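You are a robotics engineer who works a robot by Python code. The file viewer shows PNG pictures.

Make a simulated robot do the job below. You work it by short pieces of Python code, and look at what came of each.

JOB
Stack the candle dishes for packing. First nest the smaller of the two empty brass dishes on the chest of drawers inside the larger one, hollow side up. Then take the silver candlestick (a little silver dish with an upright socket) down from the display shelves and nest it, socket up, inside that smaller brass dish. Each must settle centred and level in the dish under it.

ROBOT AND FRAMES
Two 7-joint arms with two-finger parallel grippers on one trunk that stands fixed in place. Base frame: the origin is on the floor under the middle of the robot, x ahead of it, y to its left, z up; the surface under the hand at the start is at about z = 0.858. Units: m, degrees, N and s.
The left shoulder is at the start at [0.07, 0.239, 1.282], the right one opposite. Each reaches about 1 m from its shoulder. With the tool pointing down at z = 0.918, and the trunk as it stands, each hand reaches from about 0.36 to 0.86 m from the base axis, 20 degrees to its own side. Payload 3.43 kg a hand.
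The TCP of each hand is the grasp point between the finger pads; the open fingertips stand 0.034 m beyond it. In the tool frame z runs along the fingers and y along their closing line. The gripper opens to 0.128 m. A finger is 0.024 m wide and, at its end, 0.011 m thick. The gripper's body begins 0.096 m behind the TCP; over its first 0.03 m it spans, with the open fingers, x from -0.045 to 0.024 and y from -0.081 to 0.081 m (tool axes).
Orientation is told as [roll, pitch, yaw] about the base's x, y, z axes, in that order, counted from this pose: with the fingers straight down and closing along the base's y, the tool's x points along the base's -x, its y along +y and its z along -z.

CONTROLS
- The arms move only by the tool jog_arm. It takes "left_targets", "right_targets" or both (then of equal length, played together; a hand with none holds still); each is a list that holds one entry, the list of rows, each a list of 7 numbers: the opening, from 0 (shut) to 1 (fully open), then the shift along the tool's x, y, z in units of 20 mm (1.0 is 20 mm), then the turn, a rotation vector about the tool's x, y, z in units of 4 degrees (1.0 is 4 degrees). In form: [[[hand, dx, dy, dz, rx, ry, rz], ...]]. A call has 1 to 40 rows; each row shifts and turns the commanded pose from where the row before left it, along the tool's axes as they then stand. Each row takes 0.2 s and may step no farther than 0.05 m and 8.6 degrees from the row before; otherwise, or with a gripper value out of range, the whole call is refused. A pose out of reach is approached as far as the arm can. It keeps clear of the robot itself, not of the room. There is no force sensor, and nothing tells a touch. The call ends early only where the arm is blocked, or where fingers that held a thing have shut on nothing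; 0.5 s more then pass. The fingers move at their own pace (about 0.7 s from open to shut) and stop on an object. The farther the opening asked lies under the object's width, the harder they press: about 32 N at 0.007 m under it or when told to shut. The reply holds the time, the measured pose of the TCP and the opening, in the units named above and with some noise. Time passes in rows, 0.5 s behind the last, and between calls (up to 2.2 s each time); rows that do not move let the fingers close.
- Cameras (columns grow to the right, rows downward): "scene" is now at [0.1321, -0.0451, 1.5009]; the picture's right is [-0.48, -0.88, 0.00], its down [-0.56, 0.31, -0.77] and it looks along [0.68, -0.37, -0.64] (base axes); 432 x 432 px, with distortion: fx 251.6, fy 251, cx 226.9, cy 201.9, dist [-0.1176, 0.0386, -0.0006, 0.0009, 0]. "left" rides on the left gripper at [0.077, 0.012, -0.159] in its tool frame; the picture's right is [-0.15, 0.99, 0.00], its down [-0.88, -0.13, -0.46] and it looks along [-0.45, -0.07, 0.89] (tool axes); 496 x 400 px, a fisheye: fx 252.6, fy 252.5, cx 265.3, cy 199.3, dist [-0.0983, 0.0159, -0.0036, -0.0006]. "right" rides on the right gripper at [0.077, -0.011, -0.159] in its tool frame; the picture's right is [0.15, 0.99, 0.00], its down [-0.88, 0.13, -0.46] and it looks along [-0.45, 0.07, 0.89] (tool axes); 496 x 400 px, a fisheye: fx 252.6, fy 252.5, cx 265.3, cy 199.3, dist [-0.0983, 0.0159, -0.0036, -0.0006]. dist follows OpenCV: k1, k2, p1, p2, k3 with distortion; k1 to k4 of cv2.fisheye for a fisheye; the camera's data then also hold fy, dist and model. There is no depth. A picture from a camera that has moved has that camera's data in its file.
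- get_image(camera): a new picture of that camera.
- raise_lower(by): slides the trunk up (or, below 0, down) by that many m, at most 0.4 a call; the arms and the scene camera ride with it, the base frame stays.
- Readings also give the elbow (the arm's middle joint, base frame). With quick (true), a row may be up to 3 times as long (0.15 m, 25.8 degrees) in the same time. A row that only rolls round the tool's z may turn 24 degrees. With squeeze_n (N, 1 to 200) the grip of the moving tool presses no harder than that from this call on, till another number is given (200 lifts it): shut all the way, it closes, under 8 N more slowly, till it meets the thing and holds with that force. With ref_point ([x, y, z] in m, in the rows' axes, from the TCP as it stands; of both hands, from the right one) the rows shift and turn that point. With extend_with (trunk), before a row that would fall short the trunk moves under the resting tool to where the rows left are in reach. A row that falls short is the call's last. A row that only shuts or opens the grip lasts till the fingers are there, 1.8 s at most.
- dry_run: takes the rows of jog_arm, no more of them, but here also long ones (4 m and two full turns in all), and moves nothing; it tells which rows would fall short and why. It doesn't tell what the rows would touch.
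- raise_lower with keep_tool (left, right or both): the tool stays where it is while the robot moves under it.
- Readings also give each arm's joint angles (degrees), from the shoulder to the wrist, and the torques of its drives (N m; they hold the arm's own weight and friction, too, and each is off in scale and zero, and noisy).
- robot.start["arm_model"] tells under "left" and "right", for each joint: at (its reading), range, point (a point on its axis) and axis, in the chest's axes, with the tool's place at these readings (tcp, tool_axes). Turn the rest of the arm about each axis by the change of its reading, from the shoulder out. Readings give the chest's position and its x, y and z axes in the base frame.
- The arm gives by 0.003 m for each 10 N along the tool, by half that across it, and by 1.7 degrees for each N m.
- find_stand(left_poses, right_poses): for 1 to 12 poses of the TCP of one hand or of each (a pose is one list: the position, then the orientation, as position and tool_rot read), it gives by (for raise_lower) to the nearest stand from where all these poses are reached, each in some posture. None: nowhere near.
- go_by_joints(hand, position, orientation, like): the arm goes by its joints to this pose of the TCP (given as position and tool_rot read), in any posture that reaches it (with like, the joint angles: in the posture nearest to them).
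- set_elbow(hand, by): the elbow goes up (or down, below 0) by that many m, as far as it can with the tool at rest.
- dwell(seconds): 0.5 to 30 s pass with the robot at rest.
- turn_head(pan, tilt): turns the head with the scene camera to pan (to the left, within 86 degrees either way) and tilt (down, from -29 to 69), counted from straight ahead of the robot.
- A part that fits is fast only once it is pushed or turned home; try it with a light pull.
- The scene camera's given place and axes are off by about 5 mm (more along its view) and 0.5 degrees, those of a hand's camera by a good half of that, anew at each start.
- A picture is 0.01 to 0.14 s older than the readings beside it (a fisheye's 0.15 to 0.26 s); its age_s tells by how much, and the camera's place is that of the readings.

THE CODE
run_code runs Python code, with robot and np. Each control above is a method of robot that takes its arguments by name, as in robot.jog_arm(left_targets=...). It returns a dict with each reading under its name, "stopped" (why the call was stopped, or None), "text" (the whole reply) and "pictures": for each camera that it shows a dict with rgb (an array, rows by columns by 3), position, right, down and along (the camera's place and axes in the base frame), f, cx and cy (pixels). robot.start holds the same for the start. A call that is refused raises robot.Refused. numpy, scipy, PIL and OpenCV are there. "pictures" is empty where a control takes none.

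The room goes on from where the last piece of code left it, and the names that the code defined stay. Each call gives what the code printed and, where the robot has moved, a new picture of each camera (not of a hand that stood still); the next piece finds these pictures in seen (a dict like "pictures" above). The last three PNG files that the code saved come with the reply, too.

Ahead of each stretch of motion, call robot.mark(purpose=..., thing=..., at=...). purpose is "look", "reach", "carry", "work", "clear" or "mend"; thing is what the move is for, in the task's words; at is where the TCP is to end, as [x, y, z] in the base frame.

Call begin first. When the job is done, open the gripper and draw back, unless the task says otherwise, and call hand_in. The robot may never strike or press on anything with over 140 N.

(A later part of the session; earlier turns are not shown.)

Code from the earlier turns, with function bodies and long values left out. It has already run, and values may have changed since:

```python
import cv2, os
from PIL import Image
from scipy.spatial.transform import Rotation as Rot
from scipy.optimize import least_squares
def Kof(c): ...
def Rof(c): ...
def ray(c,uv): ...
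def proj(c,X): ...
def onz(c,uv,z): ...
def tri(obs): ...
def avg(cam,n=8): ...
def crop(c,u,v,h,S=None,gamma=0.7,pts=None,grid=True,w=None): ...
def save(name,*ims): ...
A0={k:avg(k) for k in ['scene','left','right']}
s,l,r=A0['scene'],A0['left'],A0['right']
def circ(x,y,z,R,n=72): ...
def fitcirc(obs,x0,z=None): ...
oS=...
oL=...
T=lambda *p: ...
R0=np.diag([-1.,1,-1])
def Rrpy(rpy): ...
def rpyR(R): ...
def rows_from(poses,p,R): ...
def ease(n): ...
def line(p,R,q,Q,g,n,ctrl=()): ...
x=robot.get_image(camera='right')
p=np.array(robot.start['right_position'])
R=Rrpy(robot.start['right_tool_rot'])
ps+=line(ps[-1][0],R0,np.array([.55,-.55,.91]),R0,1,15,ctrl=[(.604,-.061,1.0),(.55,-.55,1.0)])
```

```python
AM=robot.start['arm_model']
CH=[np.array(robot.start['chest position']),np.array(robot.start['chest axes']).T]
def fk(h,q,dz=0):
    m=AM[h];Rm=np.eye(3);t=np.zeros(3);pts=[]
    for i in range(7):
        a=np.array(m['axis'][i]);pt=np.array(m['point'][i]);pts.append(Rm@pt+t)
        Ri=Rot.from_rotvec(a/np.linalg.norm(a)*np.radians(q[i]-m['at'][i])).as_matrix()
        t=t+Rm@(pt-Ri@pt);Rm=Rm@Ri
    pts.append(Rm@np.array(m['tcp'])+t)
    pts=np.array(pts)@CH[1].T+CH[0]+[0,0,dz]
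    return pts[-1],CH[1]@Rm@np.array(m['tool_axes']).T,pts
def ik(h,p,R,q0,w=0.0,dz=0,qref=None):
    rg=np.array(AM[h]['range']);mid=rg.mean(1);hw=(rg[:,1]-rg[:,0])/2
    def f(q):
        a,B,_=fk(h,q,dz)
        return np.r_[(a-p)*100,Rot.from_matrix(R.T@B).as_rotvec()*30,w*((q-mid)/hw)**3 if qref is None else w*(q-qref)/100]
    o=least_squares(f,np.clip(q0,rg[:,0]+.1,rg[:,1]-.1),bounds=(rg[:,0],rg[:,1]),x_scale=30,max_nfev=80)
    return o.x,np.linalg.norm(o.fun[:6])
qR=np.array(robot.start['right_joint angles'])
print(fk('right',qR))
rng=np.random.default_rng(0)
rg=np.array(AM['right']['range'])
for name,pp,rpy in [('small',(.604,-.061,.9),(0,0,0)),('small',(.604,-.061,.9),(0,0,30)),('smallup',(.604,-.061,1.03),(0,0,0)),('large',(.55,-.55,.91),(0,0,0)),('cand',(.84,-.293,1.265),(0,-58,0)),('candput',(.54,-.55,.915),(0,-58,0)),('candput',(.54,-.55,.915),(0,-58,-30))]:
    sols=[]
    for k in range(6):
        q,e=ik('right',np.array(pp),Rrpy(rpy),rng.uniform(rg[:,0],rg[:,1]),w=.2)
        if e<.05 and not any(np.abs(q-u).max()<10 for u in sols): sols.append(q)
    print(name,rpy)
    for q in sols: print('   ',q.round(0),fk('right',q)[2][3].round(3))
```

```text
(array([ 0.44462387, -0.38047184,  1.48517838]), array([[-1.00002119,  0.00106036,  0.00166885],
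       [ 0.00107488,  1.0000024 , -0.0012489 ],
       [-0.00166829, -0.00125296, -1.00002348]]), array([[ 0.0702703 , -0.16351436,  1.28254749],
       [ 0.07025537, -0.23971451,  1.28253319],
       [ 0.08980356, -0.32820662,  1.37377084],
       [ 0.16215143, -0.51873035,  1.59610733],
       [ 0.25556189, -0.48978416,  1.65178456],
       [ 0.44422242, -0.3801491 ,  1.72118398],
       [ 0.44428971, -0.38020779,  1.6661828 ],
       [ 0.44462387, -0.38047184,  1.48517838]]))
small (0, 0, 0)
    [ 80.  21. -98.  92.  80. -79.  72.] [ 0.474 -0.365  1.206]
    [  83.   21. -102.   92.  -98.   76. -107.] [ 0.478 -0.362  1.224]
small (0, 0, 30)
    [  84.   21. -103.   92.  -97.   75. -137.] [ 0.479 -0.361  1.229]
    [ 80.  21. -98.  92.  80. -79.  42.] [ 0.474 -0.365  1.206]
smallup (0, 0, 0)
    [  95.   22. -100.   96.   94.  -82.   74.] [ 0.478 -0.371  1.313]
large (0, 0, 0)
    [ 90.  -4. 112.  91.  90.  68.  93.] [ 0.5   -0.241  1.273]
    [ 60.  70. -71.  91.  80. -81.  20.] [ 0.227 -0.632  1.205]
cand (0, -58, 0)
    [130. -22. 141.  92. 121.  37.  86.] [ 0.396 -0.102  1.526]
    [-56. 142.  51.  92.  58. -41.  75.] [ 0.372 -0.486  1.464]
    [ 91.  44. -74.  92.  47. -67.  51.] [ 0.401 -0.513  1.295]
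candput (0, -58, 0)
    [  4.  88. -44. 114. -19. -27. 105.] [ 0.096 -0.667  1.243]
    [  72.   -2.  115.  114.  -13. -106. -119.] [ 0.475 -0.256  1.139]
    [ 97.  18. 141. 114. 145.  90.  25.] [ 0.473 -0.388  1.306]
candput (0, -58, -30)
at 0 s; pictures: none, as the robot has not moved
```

```python
np.set_printoptions(suppress=True,precision=4,linewidth=170)
HP=np.array([[x,y,z] for x in(-.012,.012) for y in(-.075,.075) for z in(.034,)]+[[x,y,z] for x in(-.05,.03) for y in(-.09,.09) for z in(-.096,-.17)]+[[.1,-.011,-.159]])
for pp,rpy in [((.604,-.061,1.02),(0,0,0)),((.57,-.08,1.05),(0,0,0)),((.57,-.08,1.05),(0,0,-20)),((.5,-.15,1.1),(0,0,0)),((.45,-.25,1.15),(0,0,0))]:
    q,e=ik('right',np.array(pp),Rrpy(rpy),np.array([83,21,-102,92,-98,76,-107.]),w=.2)
    print(pp,rpy,q.round(0),e)
    for u in np.linspace(0,1,11):
        a,B,pts=fk('right',qR+(q-qR)*u); H=a+HP@B.T
        d=np.array(pp)-p;d/=np.linalg.norm(d);ee=a-p
        print('  ',a.round(3),rpyR(B).round(0),'dev',np.linalg.norm(ee-d*(ee@d)).round(3),'maxx',H[:,0].max().round(3),'elb',pts[3].round(2))
```

```text
(0.604, -0.061, 1.02) (0, 0, 0) [  96.   22. -102.   96.  -86.   79. -107.] 0.0003701103968967569
   [ 0.445 -0.38   1.485] [-0. -0. -0.] dev 0.005 maxx 0.495 elb [ 0.16 -0.52  1.6 ]
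   [ 0.425 -0.491  1.446] [  8.  -2. -16.] dev 0.11 maxx 0.49 elb [ 0.1  -0.58  1.54]
   [ 0.412 -0.566  1.371] [ 16.   1. -28.] dev 0.216 maxx 0.485 elb [ 0.07 -0.63  1.46]
   [ 0.419 -0.595  1.276] [ 23.   7. -35.] dev 0.295 maxx 0.498 elb [ 0.07 -0.66  1.38]
   [ 0.45  -0.574  1.18 ] [ 27.  13. -37.] dev 0.331 maxx 0.534 elb [ 0.1  -0.67  1.3 ]
   [ 0.496 -0.508  1.103] [ 29.  19. -34.] dev 0.32 maxx 0.587 elb [ 0.16 -0.66  1.23]
   [ 0.542 -0.411  1.053] [ 29.  21. -28.] dev 0.268 maxx 0.643 elb [ 0.23 -0.63  1.19]
   [ 0.577 -0.3    1.028] [ 27.  21. -21.] dev 0.192 maxx 0.686 elb [ 0.31 -0.58  1.18]
   [ 0.594 -0.196  1.02 ] [ 21.  16. -14.] dev 0.111 maxx 0.699 elb [ 0.39 -0.52  1.2 ]
   [ 0.599 -0.113  1.018] [12.  9. -7.] dev 0.044 maxx 0.684 elb [ 0.45 -0.45  1.25]
   [ 0.604 -0.061  1.02 ] [ 0. -0. -0.] dev 0.0 maxx 0.654 elb [ 0.48 -0.37  1.32]
(0.57, -0.08, 1.05) (0, 0, 0) [ 100.   26. -103.  105.  -84.   80. -103.] 0.0003152710899455054
   [ 0.445 -0.38   1.485] [-0. -0. -0.] dev 0.005 maxx 0.495 elb [ 0.16 -0.52  1.6 ]
   [ 0.422 -0.486  1.447] [  7.  -2. -16.] dev 0.106 maxx 0.487 elb [ 0.1  -0.58  1.54]
   [ 0.406 -0.557  1.376] [ 15.   0. -28.] dev 0.207 maxx 0.48 elb [ 0.07 -0.63  1.47]
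   [ 0.412 -0.583  1.285] [ 22.   6. -34.] dev 0.28 maxx 0.491 elb [ 0.06 -0.66  1.39]
   [ 0.44  -0.561  1.197] [ 26.  12. -35.] dev 0.312 maxx 0.524 elb [ 0.09 -0.67  1.31]
   [ 0.483 -0.497  1.126] [ 29.  17. -32.] dev 0.298 maxx 0.573 elb [ 0.15 -0.66  1.24]
   [ 0.526 -0.403  1.082] [ 29.  20. -26.] dev 0.246 maxx 0.624 elb [ 0.22 -0.63  1.2 ]
   [ 0.556 -0.298  1.061] [ 26.  19. -19.] dev 0.173 maxx 0.661 elb [ 0.3  -0.59  1.2 ]
   [ 0.569 -0.2    1.054] [ 21.  15. -13.] dev 0.097 maxx 0.669 elb [ 0.38 -0.54  1.22]
   [ 0.57  -0.124  1.052] [12.  8. -6.] dev 0.036 maxx 0.652 elb [ 0.43 -0.47  1.27]
   [ 0.57 -0.08  1.05] [ 0. -0. -0.] dev 0.0 maxx 0.62 elb [ 0.47 -0.4   1.34]
(0.57, -0.08, 1.05) (0, 0, -20) [ 100.   26. -103.  105.  -84.   80.  -83.] 0.0002994604086671975
   [ 0.445 -0.38   1.485] [-0. -0. -0.] dev 0.005 maxx 0.495 elb [ 0.16 -0.52  1.6 ]
   [ 0.422 -0.486  1.447] [  7.  -2. -18.] dev 0.106 maxx 0.489 elb [ 0.1  -0.58  1.54]
   [ 0.406 -0.557  1.376] [ 15.   1. -32.] dev 0.207 maxx 0.484 elb [ 0.07 -0.63  1.47]
   [ 0.412 -0.583  1.285] [ 21.   8. -40.] dev 0.28 maxx 0.495 elb [ 0.06 -0.66  1.39]
   [ 0.441 -0.561  1.197] [ 25.  16. -43.] dev 0.311 maxx 0.529 elb [ 0.09 -0.67  1.31]
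   [ 0.484 -0.496  1.126] [ 26.  22. -42.] dev 0.297 maxx 0.579 elb [ 0.15 -0.66  1.24]
   [ 0.526 -0.403  1.082] [ 25.  25. -38.] dev 0.246 maxx 0.633 elb [ 0.22 -0.63  1.21]
   [ 0.557 -0.298  1.061] [ 21.  24. -33.] dev 0.173 maxx 0.673 elb [ 0.3  -0.59  1.2 ]
   [ 0.569 -0.199  1.054] [ 16.  20. -28.] dev 0.096 maxx 0.686 elb [ 0.38 -0.54  1.22]
   [ 0.57  -0.124  1.052] [  9.  12. -24.] dev 0.035 maxx 0.674 elb [ 0.43 -0.47  1.27]
   [ 0.57 -0.08  1.05] [  0.   0. -20.] dev 0.0 maxx 0.648 elb [ 0.47 -0.4   1.34]
(0.5, -0.15, 1.1) (0, 0, 0) [ 106.   37. -102.  121.  -80.   82.  -99.] 0.0004959909397259191
   [ 0.445 -0.38   1.485] [-0. -0. -0.] dev 0.005 maxx 0.495 elb [ 0.16 -0.52  1.6 ]
   [ 0.415 -0.476  1.451] [  5.  -2. -15.] dev 0.1 maxx 0.48 elb [ 0.1  -0.57  1.55]
   [ 0.393 -0.539  1.387] [ 12.  -0. -26.] dev 0.191 maxx 0.467 elb [ 0.06 -0.62  1.48]
   [ 0.392 -0.562  1.309] [ 18.   4. -32.] dev 0.251 maxx 0.47 elb [ 0.05 -0.65  1.41]
   [ 0.411 -0.544  1.232] [ 23.   9. -33.] dev 0.273 maxx 0.494 elb [ 0.07 -0.67  1.34]
   [ 0.444 -0.489  1.171] [ 26.  13. -30.] dev 0.254 maxx 0.531 elb [ 0.12 -0.67  1.28]
   [ 0.478 -0.411  1.133] [ 26.  15. -25.] dev 0.205 maxx 0.569 elb [ 0.18 -0.65  1.24]
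   [ 0.501 -0.323  1.114] [ 24.  14. -18.] dev 0.14 maxx 0.595 elb [ 0.26 -0.62  1.24]
   [ 0.509 -0.241  1.107] [ 19.  11. -11.] dev 0.076 maxx 0.598 elb [ 0.33 -0.58  1.26]
   [ 0.506 -0.18   1.103] [11.  6. -5.] dev 0.025 maxx 0.58 elb [ 0.38 -0.53  1.31]
   [ 0.5  -0.15  1.1 ] [ 0.  0. -0.] dev 0.0 maxx 0.55 elb [ 0.42 -0.48  1.38]
(0.45, -0.25, 1.15) (0, 0, 0) [ 113.   54. -100.  130.  -74.   88. -106.] 0.001077579099457363
   [ 0.445 -0.38   1.485] [-0. -0. -0.] dev 0.005 maxx 0.495 elb [ 0.16 -0.52  1.6 ]
   [ 0.408 -0.467  1.459] [  4.  -2. -13.] dev 0.095 maxx 0.471 elb [ 0.1  -0.57  1.56]
   [ 0.378 -0.526  1.407] [  9.  -2. -23.] dev 0.175 maxx 0.45 elb [ 0.05 -0.61  1.5 ]
   [ 0.365 -0.552  1.341] [ 14.   1. -29.] dev 0.225 maxx 0.442 elb [ 0.03 -0.64  1.44]
   [ 0.373 -0.545  1.274] [ 19.   5. -30.] dev 0.24 maxx 0.452 elb [ 0.04 -0.66  1.37]
   [ 0.394 -0.508  1.219] [ 22.   8. -28.] dev 0.221 maxx 0.476 elb [ 0.07 -0.67  1.32]
   [ 0.421 -0.451  1.181] [ 23.  10. -23.] dev 0.177 maxx 0.503 elb [ 0.12 -0.67  1.28]
   [ 0.442 -0.385  1.161] [ 22.   9. -17.] dev 0.121 maxx 0.525 elb [ 0.18 -0.65  1.27]
   [ 0.453 -0.322  1.152] [ 17.   7. -10.] dev 0.066 maxx 0.532 elb [ 0.24 -0.63  1.29]
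   [ 0.454 -0.274  1.15 ] [10.  4. -5.] dev 0.023 maxx 0.521 elb [ 0.3  -0.6   1.33]
   [ 0.45 -0.25  1.15] [ 0.  0. -0.] dev 0.0 maxx 0.5 elb [ 0.33 -0.57  1.39]
at 0 s; pictures: none, as the robot has not moved
```

```python
q=np.array([100,26,-103,105,-84,80,-103.])
for name,pp,rpy in [('pre',(.54,-.11,1.08),(0,0,0)),('small',(.604,-.061,.9),(0,0,0)),('large',(.55,-.55,.91),(0,0,0)),('large',(.55,-.55,.91),(0,0,-35)),('mid',(.6,-.4,1.15),(0,-30,-15)),('precand',(.68,-.293,1.29),(0,-55,0)),('cand',(.84,-.293,1.265),(0,-55,0)),('precand',(.66,-.293,1.29),(0,-55,0)),('mid',(.57,-.45,1.1),(0,-55,-20)),('candput',(.54,-.55,.915),(0,-55,-30)),('candput',(.54,-.55,.915),(0,-55,-15)),('candput',(.54,-.55,.915),(0,-55,0))]:
    q,e=ik('right',np.array(pp),Rrpy(rpy),q,w=.2)
    print(name,rpy,q.round(0),round(e,3),fk('right',q)[2][[3,5]].round(3).tolist())
```

```text
pre (0, 0, 0) [ 103.   31. -102.  112.  -81.   81. -101.] 0.0 [[0.446, -0.431, 1.365], [0.54, -0.11, 1.316]]
small (0, 0, 0) [  83.   21. -102.   92.  -98.   76. -107.] 0.0 [[0.478, -0.362, 1.224], [0.604, -0.061, 1.136]]
large (0, 0, 0) [  73.   71.  -89.   91.  -96.   75. -159.] 0.001 [[0.234, -0.634, 1.234], [0.55, -0.55, 1.146]]
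large (0, 0, -35) [  71.   71.  -86.   91.  -96.   76. -124.] 0.0 [[0.233, -0.634, 1.23], [0.55, -0.55, 1.146]]
mid (0, -30, -15) [ 103.   67.  -94.  121. -110.   83. -110.] 0.001 [[0.263, -0.622, 1.324], [0.486, -0.369, 1.354]]
precand (0, -55, 0) [ 109.   57.  -91.  121. -123.   75. -112.] 0.001 [[0.317, -0.58, 1.369], [0.487, -0.293, 1.425]]
cand (0, -55, 0) [ 105.   44.  -96.   90. -123.   59. -123.] 0.0 [[0.391, -0.512, 1.367], [0.647, -0.293, 1.4]]
precand (0, -55, 0) [ 110.   58.  -90.  124. -123.   76. -110.] 0.001 [[0.309, -0.587, 1.369], [0.467, -0.293, 1.425]]
mid (0, -55, -20) [  66.   78.  -72.  137. -152.   80.  -96.] 0.003 [[0.183, -0.652, 1.243], [0.388, -0.384, 1.235]]
candput (0, -55, -30) [  -8.   36.   17.  121. -164.   70. -148.] 3.084 [[0.054, -0.497, 0.938], [0.367, -0.484, 1.066]]
candput (0, -55, -15) [ -17.   53.    8.  119. -162.   53. -136.] 0.002 [[0.027, -0.585, 1.031], [0.353, -0.5, 1.05]]
candput (0, -55, 0) [ -26.   65.    8.  114. -149.   32. -143.] 0.002 [[0.024, -0.631, 1.111], [0.347, -0.55, 1.05]]
at 0 s; pictures: none, as the robot has not moved
```

```python
def ikz(p,R,q0,ez,dz=0):
    def f(q):
        a,B,pts=fk('right',q,dz)
        return np.r_[(a-p)*100,Rot.from_matrix(R.T@B).as_rotvec()*30,(pts[3,2]-ez-dz)*10]
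    o=least_squares(f,q0,x_scale=30,max_nfev=50); return o.x,np.linalg.norm(o.fun)
for dz in (0,-.15):
  for pit in (-45,-55):
    for yaw in (-60,-45,-30,0):
        out=[]
        for ez in (1.1,1.2,1.3):
            q,e=ikz(np.array((.54,-.55,.915)),Rrpy((0,pit,yaw)),np.array([66,78,-72,120,-152,70,-96.]),ez,dz)
            out.append(q.round(0).astype(int).tolist())
        print(dz,pit,yaw,*out)
```

```text
0 -45 -60 [27, 63, -43, 116, -162, 98, -81] [63, 69, -91, 116, -152, 91, -63] [101, 61, -141, 116, -145, 79, -44]
0 -45 -45 [13, 65, -30, 120, -163, 86, -94] [53, 75, -81, 120, -158, 79, -75] [104, 67, -145, 120, -156, 71, -54]
0 -45 -30 [-1, 66, -15, 120, -160, 71, -109] [32, 79, -60, 120, -161, 65, -89] [109, 73, -150, 120, -165, 58, -65]
0 -45 0 [-378, 64, 368, 114, -135, 47, -155] [-19, 80, -6, 114, -143, 34, -132] [130, 82, -171, 114, -169, 25, -92]
0 -55 -60 [29, 62, -53, 117, -173, 101, -75] [68, 66, -102, 117, -162, 96, -55] [100, 55, -147, 117, -152, 87, -33]
0 -55 -45 [14, 66, -38, 121, -177, 85, -86] [59, 73, -95, 121, -172, 83, -65] [102, 62, -151, 121, -167, 79, -42]
0 -55 -30 [-4, 66, -18, 122, -176, 67, -99] [38, 79, -73, 122, -178, 66, -77] [106, 69, -156, 122, -181, 66, -50]
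0 -55 0 [-385, 64, 369, 114, -147, 34, -146] [-27, 80, -4, 114, -172, 26, -107] [127, 81, -175, 114, -207, 30, -57]
-0.15 -45 -60 [31, 59, -22, 124, -156, 117, -98] [53, 71, -55, 124, -144, 108, -81] [101, 73, -112, 124, -135, 96, -67]
-0.15 -45 -45 [20, 62, -10, 128, -152, 105, -110] [38, 76, -39, 128, -144, 95, -94] [108, 79, -119, 128, -140, 84, -80]
-0.15 -45 -30 [7, 64, 3, 129, -145, 92, -123] [11, 79, -12, 129, -142, 81, -109] [131, 85, -142, 129, -141, 70, -94]
-0.15 -45 0 [171, 117, -156, 122, -122, 72, -161] [150, 103, -149, 122, -120, 56, -150] [58, 96, -69, 122, -122, 41, -137]
-0.15 -55 -60 [30, 60, -28, 127, -168, 116, -96] [56, 71, -64, 127, -155, 110, -77] [101, 70, -118, 127, -146, 101, -61]
-0.15 -55 -45 [16, 63, -14, 131, -164, 101, -106] [38, 77, -46, 131, -158, 95, -88] [108, 78, -126, 131, -154, 88, -72]
-0.15 -55 -30 [-1, 65, 4, 132, -157, 84, -118] [2, 79, -10, 132, -157, 77, -101] [135, 85, -154, 132, -158, 70, -84]
-0.15 -55 0 [160, 118, -151, 124, -127, 57, -158] [136, 105, -141, 124, -132, 43, -143] [64, 98, -81, 124, -145, 31, -120]
at 0 s; pictures: none, as the robot has not moved
```

```python
robot.mark(purpose='reach',thing='smaller brass dish',at=[.604,-.061,.905])
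o=robot.go_by_joints(hand='right',position=[.54,-.11,1.08],orientation=[0,0,0],like=[103,31,-102,112,-81,81,-101])
print(o['text'])
r1=avg('right');s1=avg('scene')
u=proj(r1,[.604,-.061,.876]);save('a',crop(r1,u[0],u[1],50))
```

```text
Traceback (most recent call last):
  File "code9", line 3, in <module>
    o=robot.go_by_joints(hand='right',position=[.54,-.11,1.08],orientation=[0,0,0],like=[103,31,-102,112,-81,81,-101])
Refused: it found no way there; nothing moved
at 0 s; pictures: scene
```

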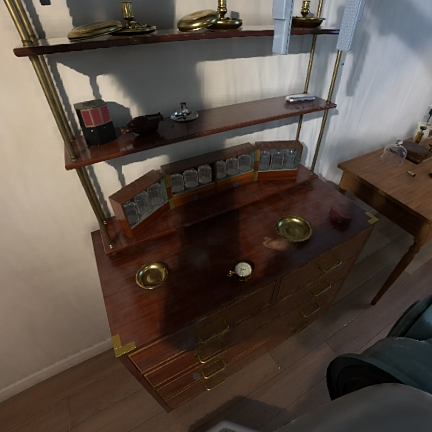

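```python
def dev(q,pp):
    d=np.array(pp)-p;L=np.linalg.norm(d);d/=L;m=0;mx=0
    for u in np.linspace(0,1,15):
        a,B,pts=fk('right',qR+(q-qR)*u);ee=a-p;m=max(m,np.linalg.norm(ee-d*np.clip(ee@d,0,L)));mx=max(mx,np.linalg.norm(ee-d*L*u))
    return round(float(m),3),round(float(mx),3)
for pp in [(.54,-.11,1.08),(.54,-.2,1.08),(.54,-.3,1.08),(.5,-.25,1.1),(.5,-.3,1.1),(.5,-.35,1.1),(.45,-.25,1.1),(.45,-.3,1.1),(.5,-.4,1.15)]:
    out=[]
    for ez in (1.2,1.28,1.36):
        q,e=ikz(np.array(pp),R0,np.array([103,31,-102,112,-81,81,-101.]),ez)
        out.append((q.round(0).astype(int).tolist(),dev(q,pp)))
    print(pp,*out)
```

```text
(0.54, -0.11, 1.08) ([76, 28, -66, 112, -96, 111, -100], (0.32, 0.332)) ([89, 31, -83, 112, -88, 96, -99], (0.307, 0.318)) ([103, 31, -101, 112, -82, 82, -101], (0.293, 0.303))
(0.54, -0.2, 1.08) ([74, 39, -62, 115, -94, 111, -108], (0.296, 0.301)) ([89, 43, -83, 115, -88, 96, -108], (0.288, 0.292)) ([105, 42, -104, 115, -82, 82, -109], (0.279, 0.28))
(0.54, -0.3, 1.08) ([70, 51, -57, 115, -95, 111, -121], (0.27, 0.271)) ([89, 55, -83, 115, -88, 96, -120], (0.269, 0.269)) ([108, 54, -109, 115, -82, 82, -122], (0.263, 0.263))
(0.5, -0.25, 1.1) ([71, 47, -56, 122, -90, 114, -108], (0.267, 0.268)) ([88, 51, -78, 122, -85, 99, -109], (0.263, 0.264)) ([107, 51, -102, 122, -81, 85, -110], (0.258, 0.258))
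(0.5, -0.3, 1.1) ([69, 53, -53, 122, -90, 114, -115], (0.253, 0.253)) ([88, 58, -78, 122, -86, 99, -116], (0.253, 0.253)) ([109, 57, -106, 122, -81, 85, -117], (0.251, 0.252))
(0.5, -0.35, 1.1) ([66, 58, -48, 120, -91, 114, -123], (0.238, 0.238)) ([88, 64, -78, 120, -86, 99, -123], (0.243, 0.243)) ([113, 63, -111, 120, -81, 85, -125], (0.245, 0.247))
(0.45, -0.25, 1.1) ([70, 49, -55, 131, -86, 113, -101], (0.247, 0.247)) ([88, 54, -77, 131, -84, 99, -102], (0.245, 0.245)) ([108, 54, -102, 131, -81, 85, -104], (0.243, 0.243))
(0.45, -0.3, 1.1) ([67, 56, -50, 131, -87, 114, -109], (0.231, 0.231)) ([88, 61, -77, 131, -84, 99, -110], (0.235, 0.235)) ([111, 61, -107, 131, -81, 85, -112], (0.237, 0.237))
(0.5, -0.4, 1.15) ([64, 59, -36, 115, -90, 123, -130], (0.225, 0.227)) ([86, 67, -67, 115, -83, 108, -131], (0.23, 0.232)) ([116, 67, -106, 115, -78, 93, -133], (0.238, 0.243))
at 0 s; pictures: none, as the robot has not moved
```

```python
for pp in [(.45,-.35,1.1),(.45,-.42,1.1),(.45,-.48,1.1),(.4,-.35,1.1),(.4,-.42,1.1)]:
  for rpy in [(0,0,0),(15,0,-15),(25,-10,-15)]:
    out=[]
    for ez in (1.22,1.27,1.32):
        q,e=ikz(np.array(pp),Rrpy(rpy),np.array([80,60,-70,112,-81,100,-101.]),ez)
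        out.append((q.round(0).astype(int).tolist(),dev(q,pp)[1]))
    print(pp,rpy,*out)
```

```text
(0.45, -0.35, 1.1) (0, 0, 0) ([67, 64, -52, 129, -87, 110, -118], 0.216) ([83, 67, -72, 129, -85, 101, -119], 0.224) ([102, 68, -95, 129, -83, 92, -120], 0.232)
(0.45, -0.35, 1.1) (15, 0, -15) ([57, 72, -43, 128, -82, 95, -112], 0.193) ([80, 76, -70, 128, -80, 86, -113], 0.209) ([110, 76, -105, 128, -77, 77, -115], 0.231)
(0.45, -0.35, 1.1) (25, -10, -15) ([34, 79, -22, 133, -86, 79, -119], 0.158) ([67, 84, -60, 133, -84, 70, -120], 0.192) ([137, 83, -135, 133, -82, 61, -121], 0.255)
(0.45, -0.42, 1.1) (0, 0, 0) ([59, 71, -42, 124, -88, 110, -131], 0.195) ([80, 75, -69, 124, -86, 101, -131], 0.209) ([109, 76, -103, 124, -83, 92, -132], 0.23)
(0.45, -0.42, 1.1) (15, 0, -15) ([42, 77, -27, 122, -81, 96, -124], 0.161) ([71, 83, -61, 122, -78, 87, -126], 0.189) ([127, 82, -123, 122, -75, 79, -128], 0.238)
(0.45, -0.42, 1.1) (25, -10, -15) ([-179, 99, 192, 126, -81, 80, -132], 0.162) ([-27, 88, 34, 126, -78, 72, -134], 0.061) ([-162, 85, 163, 126, -75, 63, -136], 0.149)
(0.45, -0.48, 1.1) (0, 0, 0) ([48, 75, -31, 119, -90, 110, -142], 0.173) ([74, 81, -63, 119, -87, 101, -142], 0.196) ([120, 81, -115, 119, -84, 92, -143], 0.235)
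(0.45, -0.48, 1.1) (15, 0, -15) ([-153, 101, 170, 115, -81, 98, -134], 0.136) ([53, 86, -43, 115, -77, 89, -136], 0.158) ([-26, 95, 29, 115, -73, 81, -138], 0.048)
(0.45, -0.48, 1.1) (25, -10, -15) ([161, 100, -148, 118, -79, 83, -143], 0.295) ([116, 95, -109, 118, -75, 74, -145], 0.229) ([45, 97, -45, 118, -70, 65, -148], 0.129)
(0.4, -0.35, 1.1) (0, 0, 0) ([63, 68, -47, 137, -83, 110, -113], 0.194) ([82, 72, -69, 137, -82, 101, -115], 0.205) ([105, 73, -97, 137, -81, 92, -116], 0.218)
(0.4, -0.35, 1.1) (15, 0, -15) ([46, 76, -30, 136, -80, 94, -109], 0.164) ([73, 81, -63, 136, -79, 85, -111], 0.187) ([122, 81, -116, 136, -77, 77, -112], 0.229)
(0.4, -0.35, 1.1) (25, -10, -15) ([2, 81, 11, 140, -84, 79, -117], 0.108) ([-23, 88, 31, 140, -83, 70, -118], 0.082) ([198, 85, -196, 140, -82, 61, -120], 0.286)
(0.4, -0.42, 1.1) (0, 0, 0) ([48, 75, -31, 132, -85, 110, -128], 0.165) ([74, 81, -62, 132, -84, 101, -129], 0.186) ([120, 81, -113, 132, -82, 92, -130], 0.225)
(0.4, -0.42, 1.1) (15, 0, -15) ([15, 80, 1, 129, -79, 96, -123], 0.112) ([21, 87, -11, 129, -77, 87, -124], 0.112) ([900, 85, -895, 129, -75, 79, -127], 0.447)
(0.4, -0.42, 1.1) (25, -10, -15) ([145, 101, -132, 132, -80, 80, -132], 0.268) ([106, 98, -99, 132, -78, 72, -134], 0.213) ([60, 100, -58, 132, -75, 63, -136], 0.15)
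at 0 s; pictures: none, as the robot has not moved
```

```python
pp=(.42,-.39,1.10);rpy=(12,0,-12)
q,e=ikz(np.array(pp),Rrpy(rpy),np.array([50,75,-35,130,-81,100,-120.]),1.225);print(q,dev(q,pp))
robot.mark(purpose='reach',thing='smaller brass dish',at=[.604,-.061,.905])
o=robot.go_by_joints(hand='right',position=list(pp),orientation=list(rpy),like=q.round(1).tolist())
print(o['text'])
r1=avg('right')
u=proj(r1,[.55,-.55,.88]);save('a',crop(r1,u[0],u[1],50))
def cur(o): return np.array(o['right_position']),Rrpy(o['right_tool_rot'])
p,R=cur(o)
ps=line(p,R,np.array([.604,-.061,1.0]),R0,1,14)
ps+=line(ps[-1][0],R0,np.array([.604,-.061,.9]),R0,1,3)
ps+=line(ps[-1][0],R0,np.array([.55,-.55,.91]),R0,1,15,ctrl=[(.604,-.061,1.0),(.55,-.55,1.0)])
print(robot.dry_run(right_targets=[rows_from(ps,p,R)])['text'])
```

```text
[  46.5128   76.9604  -31.2377  129.1624  -80.8415   97.5646 -118.7286] (0.163, 0.164)
clock: 4.3
left_position: [0.5892, 0.0387, 1.5468]
left_tool_rot: [0.0, 0.0, 0.1]
left_opening: 0.1283
left_joint angles: [144.0, -1.5, -123.9, 38.2, -31.7, 114.8, -143.9]
left_joint torques: [24.07, 5.38, 1.98, -5.17, -0.19, 0.14, 0.22]
left_elbow: [0.3341, 0.1995, 1.6203]
right_position: [0.421, -0.3902, 1.1001]
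right_tool_rot: [12.2, 0.1, -12.0]
right_opening: 0.1281
right_joint angles: [45.9, 77.0, -30.2, 129.8, -80.5, 97.7, -118.1]
right_joint torques: [10.23, 16.16, 8.25, 0.42, -0.03, -0.14, -0.08]
right_elbow: [0.1711, -0.6556, 1.2231]
trunk travel left (down, up): [-0.762, 0.178]
chest position: [0.0037, -0.0027, 1.2812]
chest axes: [[1.0, 0.0, -0.0032], [0.0, 1.0, 0.002], [0.0032, -0.002, 1.0]]
head pan, tilt: [-28.9, 39.2]
every row is in reach
at 4 s; pictures: scene, right, a.png
```

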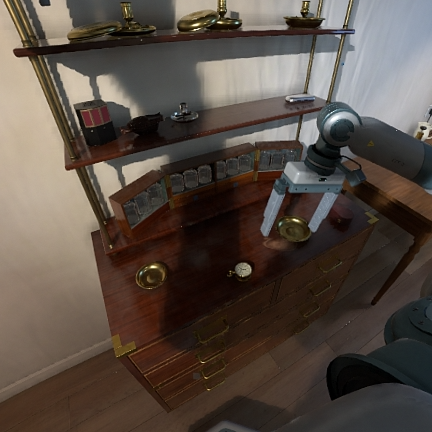

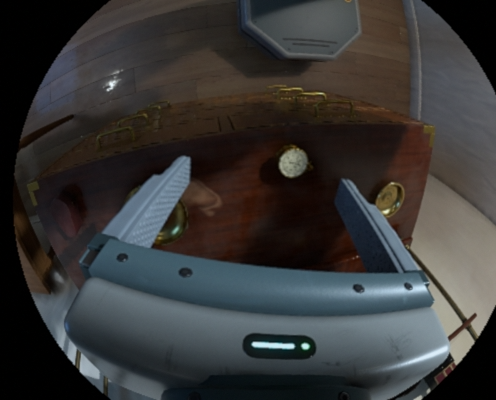

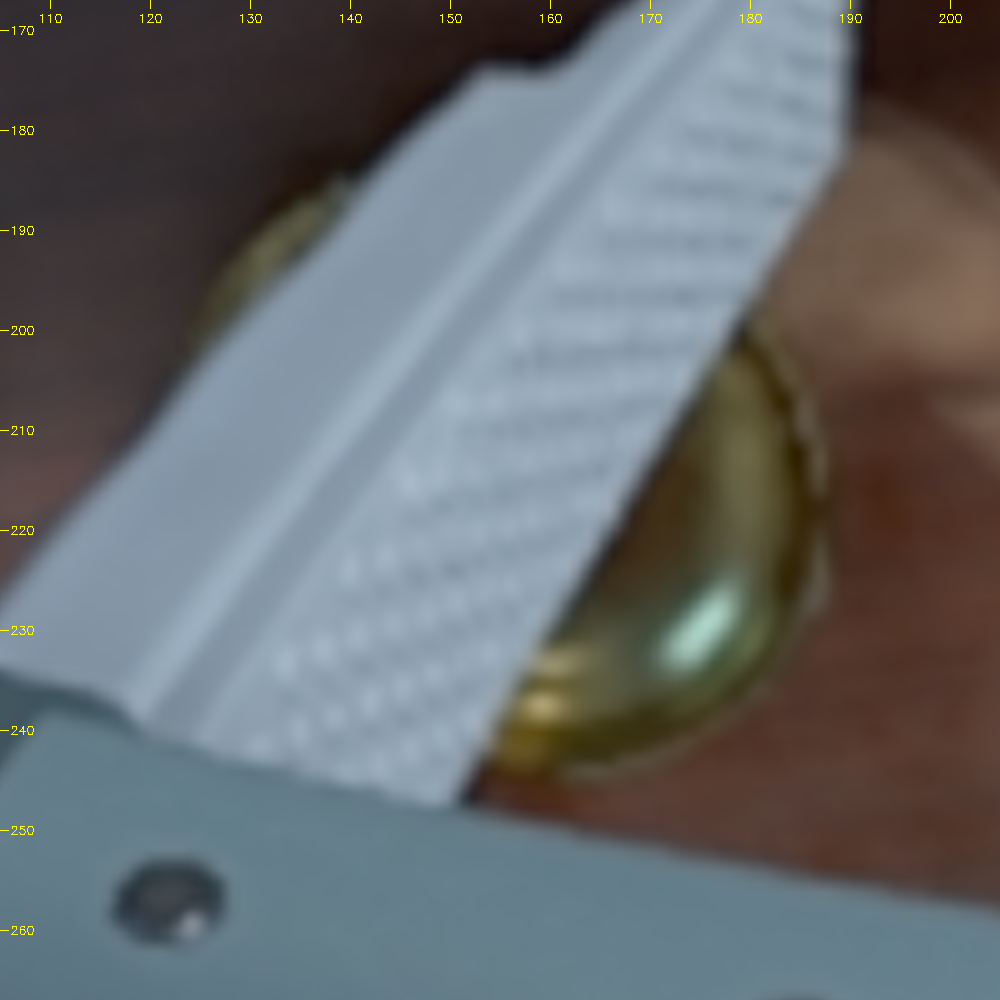

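```python
o1=o
def go(ps,**kw):
    global o,CMD
    o=robot.jog_arm(right_targets=[rows_from(ps,*cur(o))],**kw)
    CMD=ps[-1]
    print(o['stopped'],{k:o[k] for k in o if k.startswith('right')}, 'err',(np.array(o['right_position'])-CMD[0]).round(4))
    return o
p,R=cur(o)
go(line(p,R,np.array([.603,-.064,.975]),R0,1,14,ctrl=[(.59,-.09,1.05)]))
o2=o;r2=avg('right')
u=proj(r2,[.604,-.061,.876]);save('a',crop(r2,u[0],u[1],60))
u=proj(r1,[.604,-.061,.876]);save('b',crop(r1,u[0],u[1],25))
```

```text
None {'right_position': [0.6021, -0.0636, 0.9748], 'right_tool_rot': [-0.2, 0.4, -0.1], 'right_opening': 0.1281, 'right_joint angles': [74.2, 22.1, -78.1, 96.6, -104.0, 97.6, -107.8], 'right_joint torques': [21.14, 0.38, 9.14, 2.4, -0.23, 0.0, -0.07], 'right_elbow': [0.4655, -0.3697, 1.1797], "right joints allow a turn about the tool's z of": [280.0, -60.0]} err [-0.0009  0.0004 -0.0002]
at 8 s; pictures: scene, right, a.png, b.png
```

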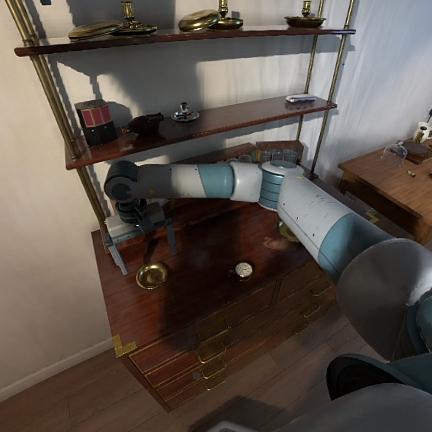

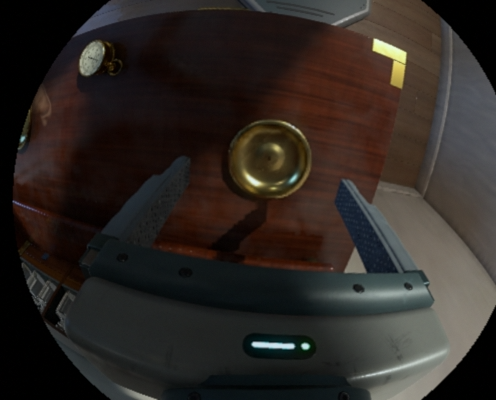

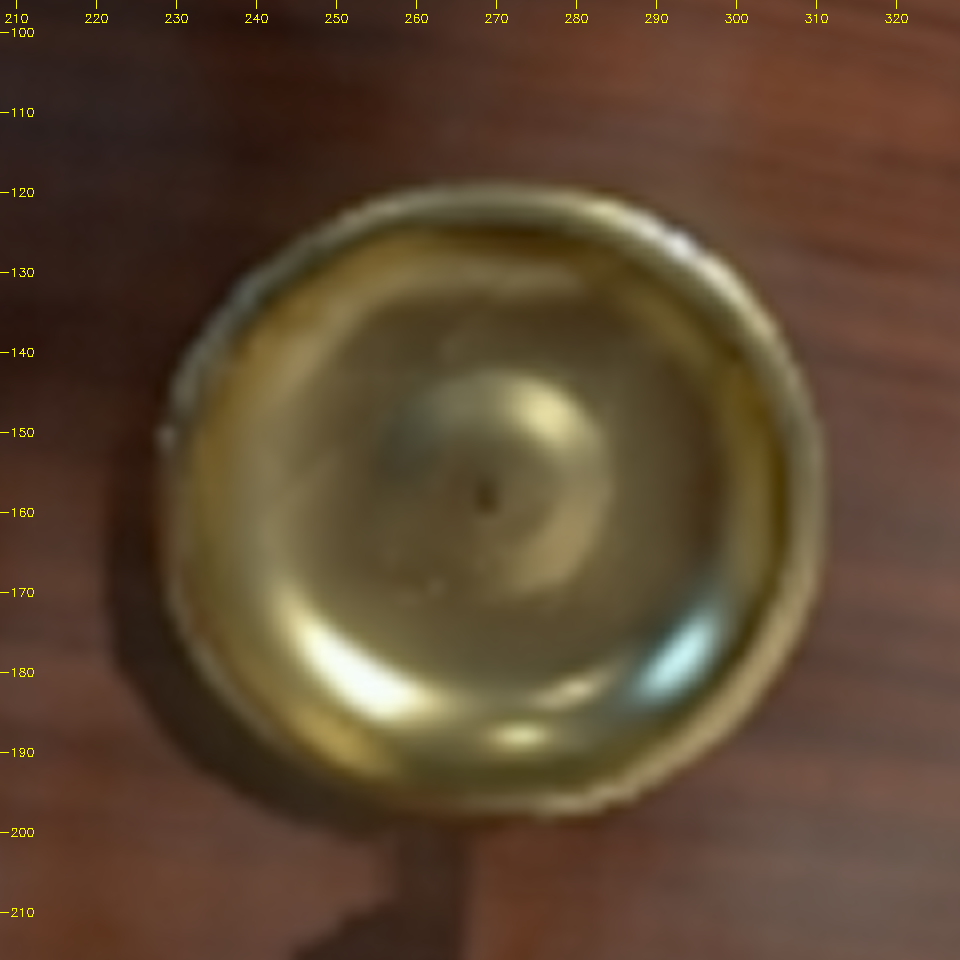

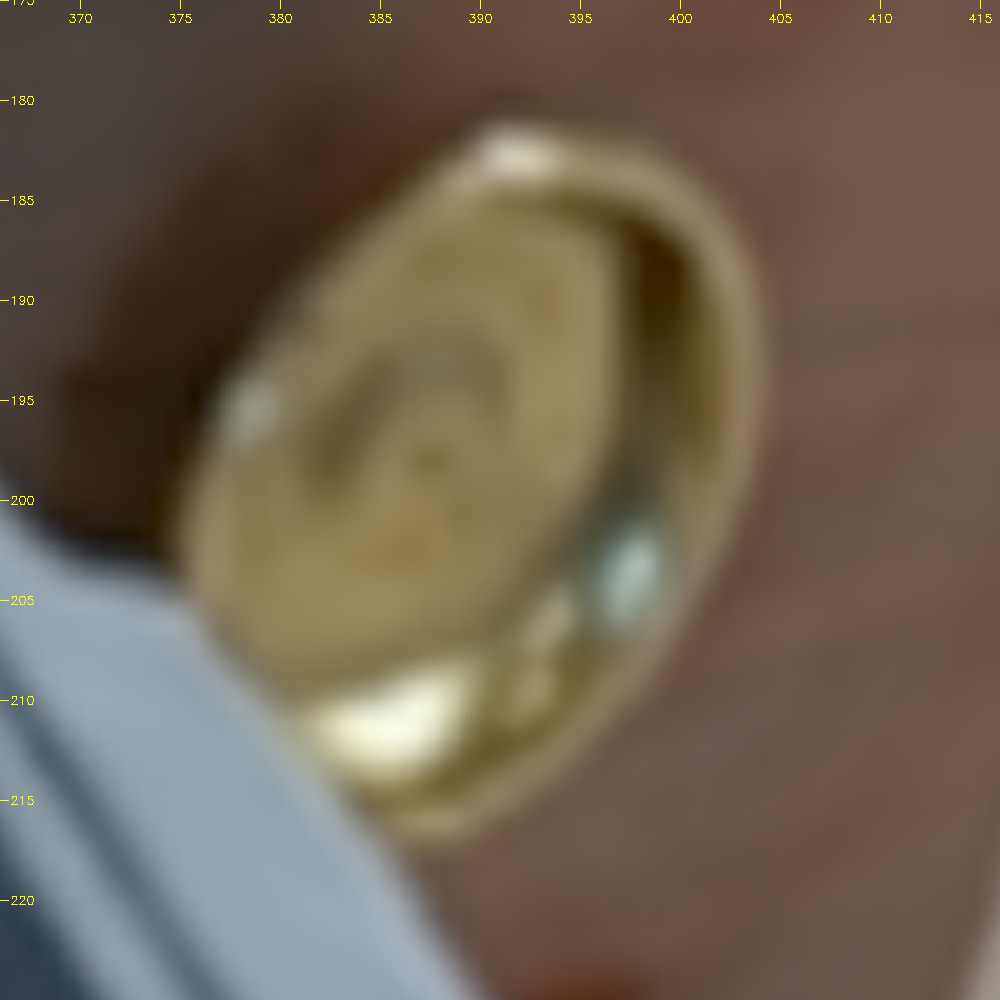

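```python
def cp(c,X,h,pts,S=None):
    u=proj(c,X);S=S or int(1000/(2*h));return np.array(pts,float)/S+np.round(u-h)
S2=cp(r2,[.604,-.061,.876],60,[(160,435),(185,350),(250,268),(350,207),(490,182),(610,199),(720,262),(800,370),(828,500),(805,620),(740,720),(640,795),(560,814),(260,730),(185,640),(165,570)])
S1=cp(r1,[.604,-.061,.876],25,[(178,550),(215,405),(320,270),(450,160),(560,128),(680,165),(750,250),(775,370),(745,530),(665,690),(560,790),(440,843)])
L1=cp(r1,[.55,-.55,.88],50,[(190,335),(235,250),(320,187),(770,330),(812,410),(830,510),(825,600),(770,695),(690,755),(600,783)])
oS2=oS+[(r1,S1),(r2,S2)]
print(fitcirc(oS2[2:],[.606,-.06,.876,.047]),fitcirc(oS2[3:],[.606,-.06,.876,.047]))
print(fitcirc([oL[2],(r1,L1)],[.549,-.546,.88,.06]))
print('centre',tri([(r1,(387.5,198)),(r2,(268.8,158))]))
for z in(.87,.875,.88): print(fitcirc([(r2,S2)],[.606,-.06,.876,.047],z=z))
def toolpts(c,o,X):
    p,R=cur(o);return proj(c,np.array(X)@R.T+p)
def fingers(w):
    return np.array([[x,sg*(w/2+t),z] for sg in(-1,1) for t in(0,.011) for x in np.linspace(-.012,.012,7) for z in (.034,)]+[[x,sg*w/2,z] for sg in(-1,1) for x in(-.012,.012) for z in np.linspace(-.05,.034,30)])
F=toolpts(r1,o1,fingers(.128))
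save('a',crop(r1,185,175,30,12,pts=[F]),crop(r1,348,195,30,12,pts=[F]))
X=[.4316,.0849,.86]
save('b',*[crop(c,*proj(c,[.45,.07,.86]),h,S) for c,h,S in[(s,18,10),(l,18,10),(r,18,10),(r1,18,10),(r2,36,5)]])
save('c',*[crop(c,*proj(c,[.485,-.3,.893]),h,S) for c,h,S in[(s,18,10),(l,18,10),(r,18,10),(r1,30,6),(r2,30,6)]])
```

```text
(array([ 0.6103, -0.0582,  0.8691,  0.0474]), np.float64(0.49)) (array([ 0.6103, -0.0582,  0.8693,  0.0473]), np.float64(0.49))
(array([ 0.5508, -0.5531,  0.8777,  0.0651]), np.float64(0.32))
centre (array([ 0.6103, -0.0584,  0.8584]), [array([-0.1,  0.4]), array([ 0.4, -0.7])])
(array([ 0.6101, -0.0583,  0.87  ,  0.047 ]), np.float64(0.38))
(array([ 0.6085, -0.0586,  0.875 ,  0.0461]), np.float64(0.38))
(array([ 0.6069, -0.0589,  0.88  ,  0.0452]), np.float64(0.38))
at 8 s; pictures: a.png, b.png, c.png
```

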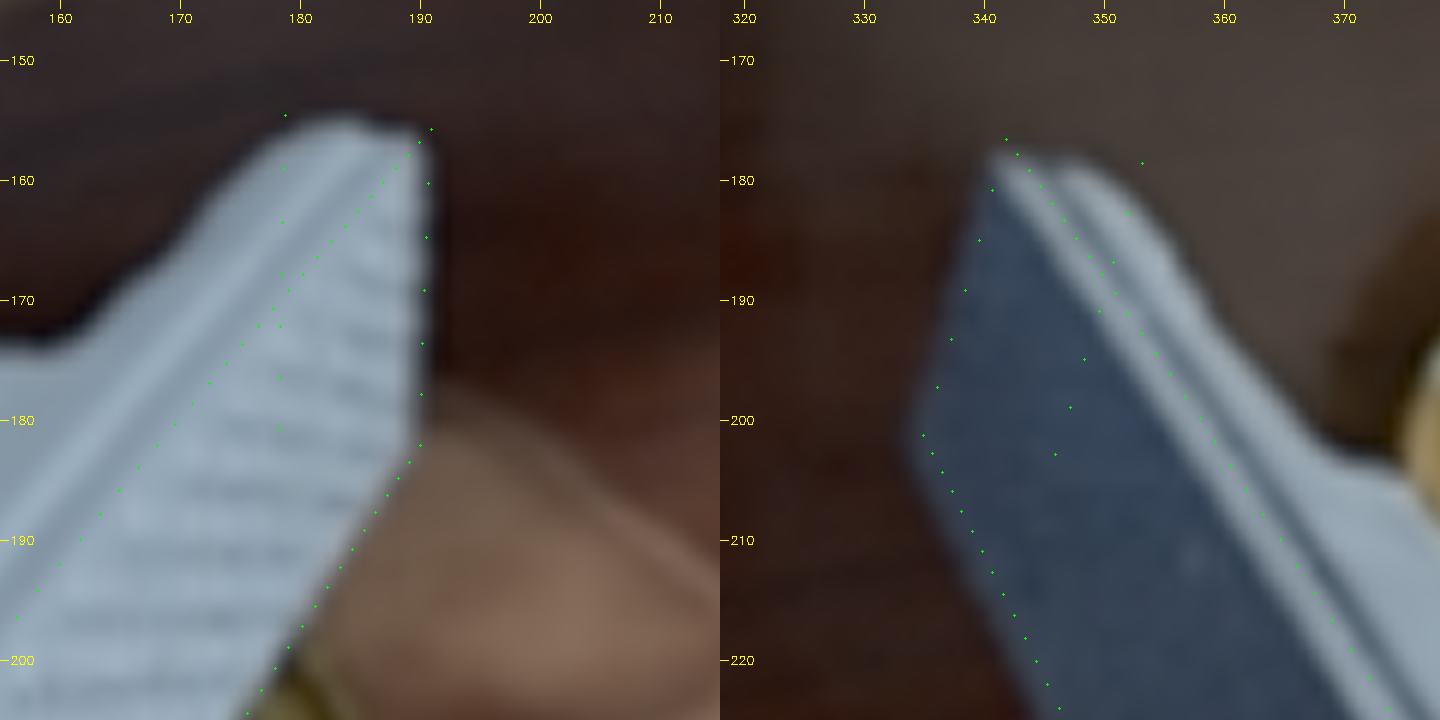

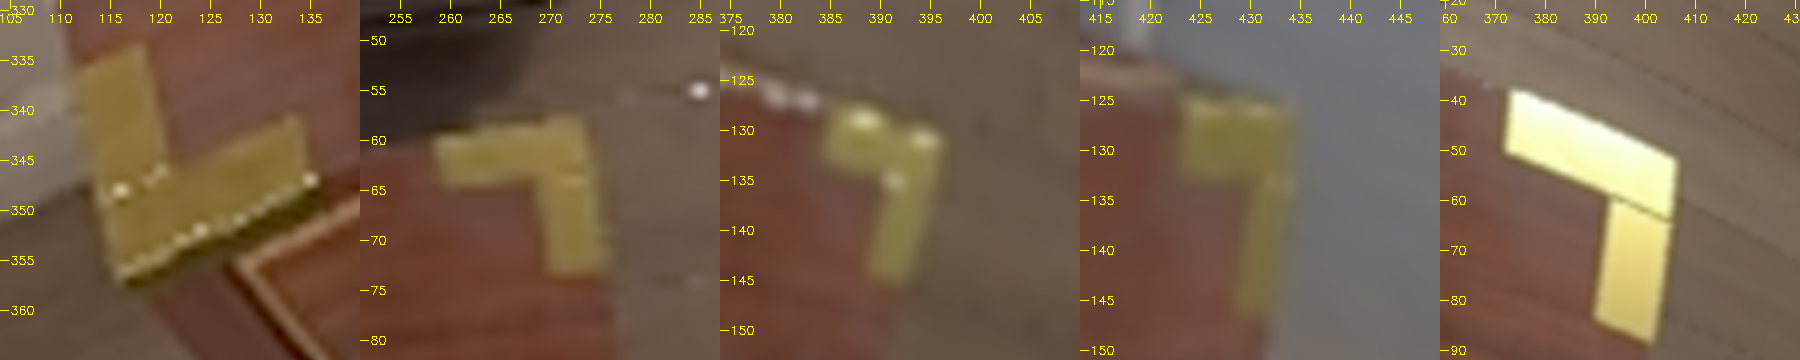

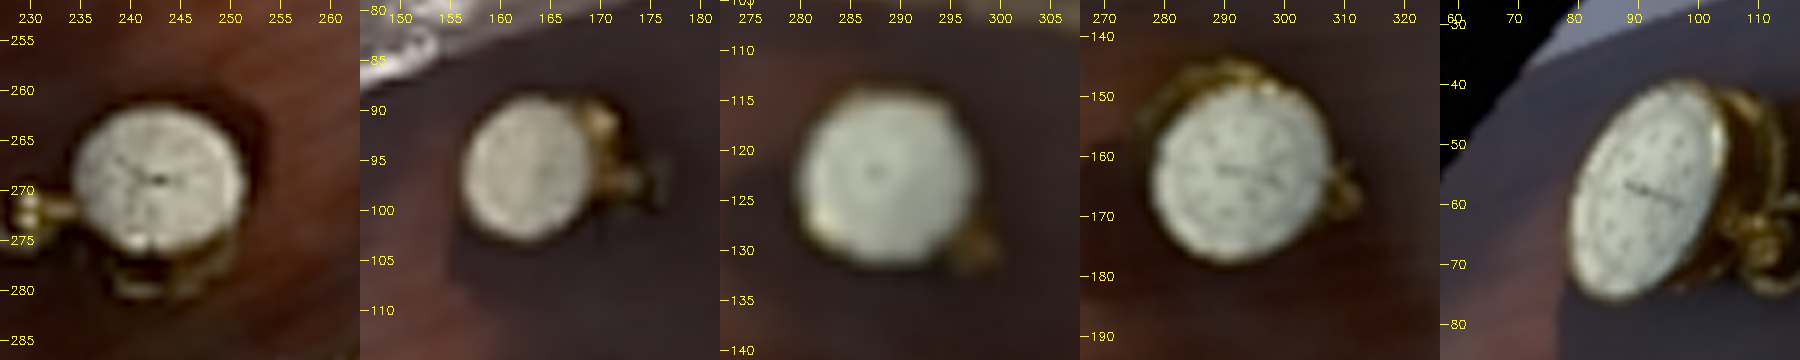

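```python
V={'s':('scene',s),'l':('left',l),'r':('right',r),'r1':('right',r1),'r2':('right',r2)}
PT={'A':dict(s=(120.7,345.8),l=(268.7,64.0),r=(390.7,135.2),r1=(430.2,133),r2=(393.3,59.6)),
'B':dict(s=(133.3,340.5),l=(259.2,64.8),r=(384.3,132.8),r1=(423.2,132.7),r2=(371.8,50.2)),
'C':dict(s=(118.2,333.2),l=(269.8,73.4),r=(388.7,144.3),r1=(428.4,146.7),r2=(389.5,83.6)),
'D':dict(s=(111.3,336),l=(275.5,73.2),r=(392.5,145.7),r1=(431.8,147.5),r2=(401.6,89)),
'W':dict(s=(242.8,268.9),l=(162.7,95.9),r=(288.6,122.9),r1=(292.8,162.8),r2=(91.3,57.5)),
'Sc':dict(r1=(387.5,198),r2=(268.8,158)),
'FR':dict(s=T(1138,659),r=T(369,288)),'BL':dict(s=T(273,697),l=T(869,556)),
'midFL':dict(s=T(196,500),l=T(837,552)),'midFR':dict(s=T(1009,315),l=T(129,659),r=T(246,665)),'topFL':dict(s=T(41,150),l=T(861,770))}
CI={'S':([.61,-.058,.87,.047],dict(s=oS[0][1],l=oS[1][1],r=oS[2][1],r1=S1,r2=S2)),'L':([.55,-.553,.877,.065],dict(s=oL[0][1],l=oL[1][1],r=oL[2][1],r1=L1))}
FI=[((.012,-.064,.034),(190.7,155.7)),((-.012,-.064,.034),(189.8,182)),((.012,.064,.034),(340.3,177.3)),((-.012,.064,.034),(333.2,202))]
def intool(c,o):
    p,R=cur(o);d=dict(c);d['position']=R.T@(c['position']-p)
    for k in('right','down','along'): d[k]=R.T@c[k]
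    return d
tc=[intool(c,oo) for c,oo in[(r,robot.start),(r1,o1),(r2,o2)]]
for c in tc: print(c['position'],c['right'],c['along'])
TC=dict(tc[0])
for k in('position','right','down','along'): TC[k]=np.mean([c[k] for c in tc],0)
def adj(c,e):
    R=Rof(c);d=dict(c);d['position']=c['position']+R.T@e[:3];R2=Rot.from_rotvec(e[3:]).as_matrix().T@R
    d['right'],d['down'],d['along']=R2;return d
def cres(c,uv,p):
    uv=np.array(uv,float);t=np.linspace(0,2*np.pi,360,endpoint=False)
    C=proj(c,circ(*p,360));i=np.linalg.norm(uv[:,None]-C[None],axis=2).argmin(1)
    Tn=C[(i+1)%360]-C[i-1];Tn/=np.linalg.norm(Tn,axis=1)[:,None];e=uv-C[i]
    return e[:,0]*Tn[:,1]-e[:,1]*Tn[:,0]
SIG={'scene':np.array([.004,.004,.007,.008,.008,.008]),'left':np.array([.0025,.0025,.004,.005,.005,.005])};SIG['right']=SIG['left']
SV=np.array([.0004]*3+[.0012]*3)
def BA(extra=None):
    global CAM,EST,MOUNT
    cams=['scene','left','right'];vs=list(V);ps=list(PT);cs=list(CI)
    x0=np.r_[np.zeros(6*(3+len(vs))),np.ravel([tri([(V[v][1],u) for v,u in PT[k].items()])[0] for k in ps])*1000,np.ravel([CI[k][0] for k in cs])*1000]
    def un(x):
        m={k:x[6*i:6*i+6]*SIG[k] for i,k in enumerate(cams)}
        C={v:adj(V[v][1],m[V[v][0]]+x[18+6*i:24+6*i]*SV) for i,v in enumerate(vs)}
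        n=18+6*len(vs);E={k:x[n+3*i:n+3*i+3]/1000 for i,k in enumerate(ps)};n+=3*len(ps)
        E.update({k:x[n+4*i:n+4*i+4]/1000 for i,k in enumerate(cs)});return m,C,E
    def f(x):
        m,C,E=un(x);o=[x[:18+6*len(vs)]]
        for k in ps:
            for v,u in PT[k].items(): o.append((proj(C[v],E[k])-u)/.45)
        for k in cs:
            for v,u in CI[k][1].items(): o.append(cres(C[v],u,E[k])/.6)
        t=adj(TC,m['right'])
        for X,u in FI: o.append((proj(t,X)-u)/.5)
        if extra: o.append(extra(E))
        return np.concatenate(o)
    q=least_squares(f,x0,max_nfev=20);MOUNT,CAM,EST=un(q.x)
    sd=un(np.sqrt(np.diag(np.linalg.inv(q.jac.T@q.jac))))[2]
    print('rms',np.sqrt(np.mean(q.fun**2)),MOUNT)
    for k in EST: print(k,EST[k],sd[k])
BA()
```

```text
[ 0.0764 -0.0105 -0.1598] [ 0.1463  0.9892 -0.0005] [-0.4515  0.0673  0.8897]
[ 0.0784 -0.0116 -0.1583] [0.1448 0.9895 0.0005] [-0.4509  0.0656  0.8902]
[ 0.0771 -0.011  -0.1583] [0.1471 0.9891 0.0028] [-0.4533  0.065   0.889 ]
rms 0.5407925201584072 {'scene': array([ 0.0016,  0.0004, -0.0046, -0.0042,  0.0073,  0.0029]), 'left': array([ 0.0007,  0.0007, -0.0011, -0.0034,  0.0058, -0.001 ]), 'right': array([ 0.0008, -0.0016, -0.002 , -0.    , -0.0016, -0.0017])}
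A [0.4511 0.0724 0.8526] [0.0009 0.0011 0.0019]
B [0.45   0.0408 0.8534] [0.0009 0.001  0.0018]
C [0.486  0.0712 0.8534] [0.0009 0.0011 0.002 ]
D [0.4872 0.0896 0.8536] [0.0009 0.0012 0.002 ]
W [ 0.4853 -0.3021  0.8831] [0.0009 0.0008 0.0013]
Sc [ 0.6087 -0.059   0.8582] [0.0011 0.0008 0.0023]
FR [ 0.432  -0.9006  0.8479] [0.0025 0.0049 0.0057]
BL [0.9051 0.0872 0.8509] [0.0042 0.0018 0.0055]
midFL [0.7342 0.0475 1.2095] [0.0021 0.0012 0.0023]
midFR [ 0.7298 -0.8466  1.2092] [0.0034 0.0043 0.0034]
topFL [0.7324 0.0467 1.4514] [0.0024 0.0014 0.002 ]
S [ 0.608  -0.0585  0.8689  0.0476] [0.0009 0.0006 0.0015 0.0003]
L [ 0.5504 -0.5543  0.8747  0.0657] [0.0016 0.0012 0.0024 0.0004]
at 8 s; pictures: none, as the robot has not moved
```

```python
for i in range(4):
    c=robot.get_image(camera='right')['pictures']['right'];print(c['position'],c['along'])
p,R=cur(o)
robot.mark(purpose='reach',thing='smaller brass dish',at=[.608,-.0585,.898])
go(line(p,R,np.array([.608,-.0585,.905]),R0,.86,6))
o3=o;r3=avg('right');s3=avg('scene')
print(intool(r3,o3)['position'])
c=adj(r3,MOUNT['right']);t=adj(TC,MOUNT['right'])
save('a',crop(c,265,190,60,8,w=90,pts=[proj(c,circ(*EST['S'])),proj(t,fingers(o['right_opening']))]))
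c=adj(s3,MOUNT['scene'])
save('b',crop(c,152,268,35,pts=[proj(c,circ(*EST['S'])),toolpts(c,o,fingers(o['right_opening']))]))
```

```text
[ 0.5261 -0.0739  1.1337] [ 0.4472  0.0611 -0.8924]
[ 0.5261 -0.0739  1.1337] [ 0.4472  0.0611 -0.8924]
[ 0.5261 -0.0739  1.1337] [ 0.4472  0.0611 -0.8924]
[ 0.5261 -0.0739  1.1337] [ 0.4472  0.0611 -0.8924]
None {'right_position': [0.6089, -0.0583, 0.9043], 'right_tool_rot': [0.0, -0.3, -0.1], 'right_opening': 0.1099, 'right_joint angles': [69.5, 21.0, -81.3, 92.6, -109.5, 91.6, -110.1], 'right_joint torques': [21.18, 1.79, 9.02, 3.4, -0.19, 0.09, -0.09], 'right_elbow': [0.458, -0.3634, 1.1422], "right joints allow a turn about the tool's z of": [290.0, -60.0]} err [ 0.0009  0.0002 -0.0007]
[ 0.0771 -0.0111 -0.1586]
at 10 s; pictures: scene, right, a.png, b.png
```

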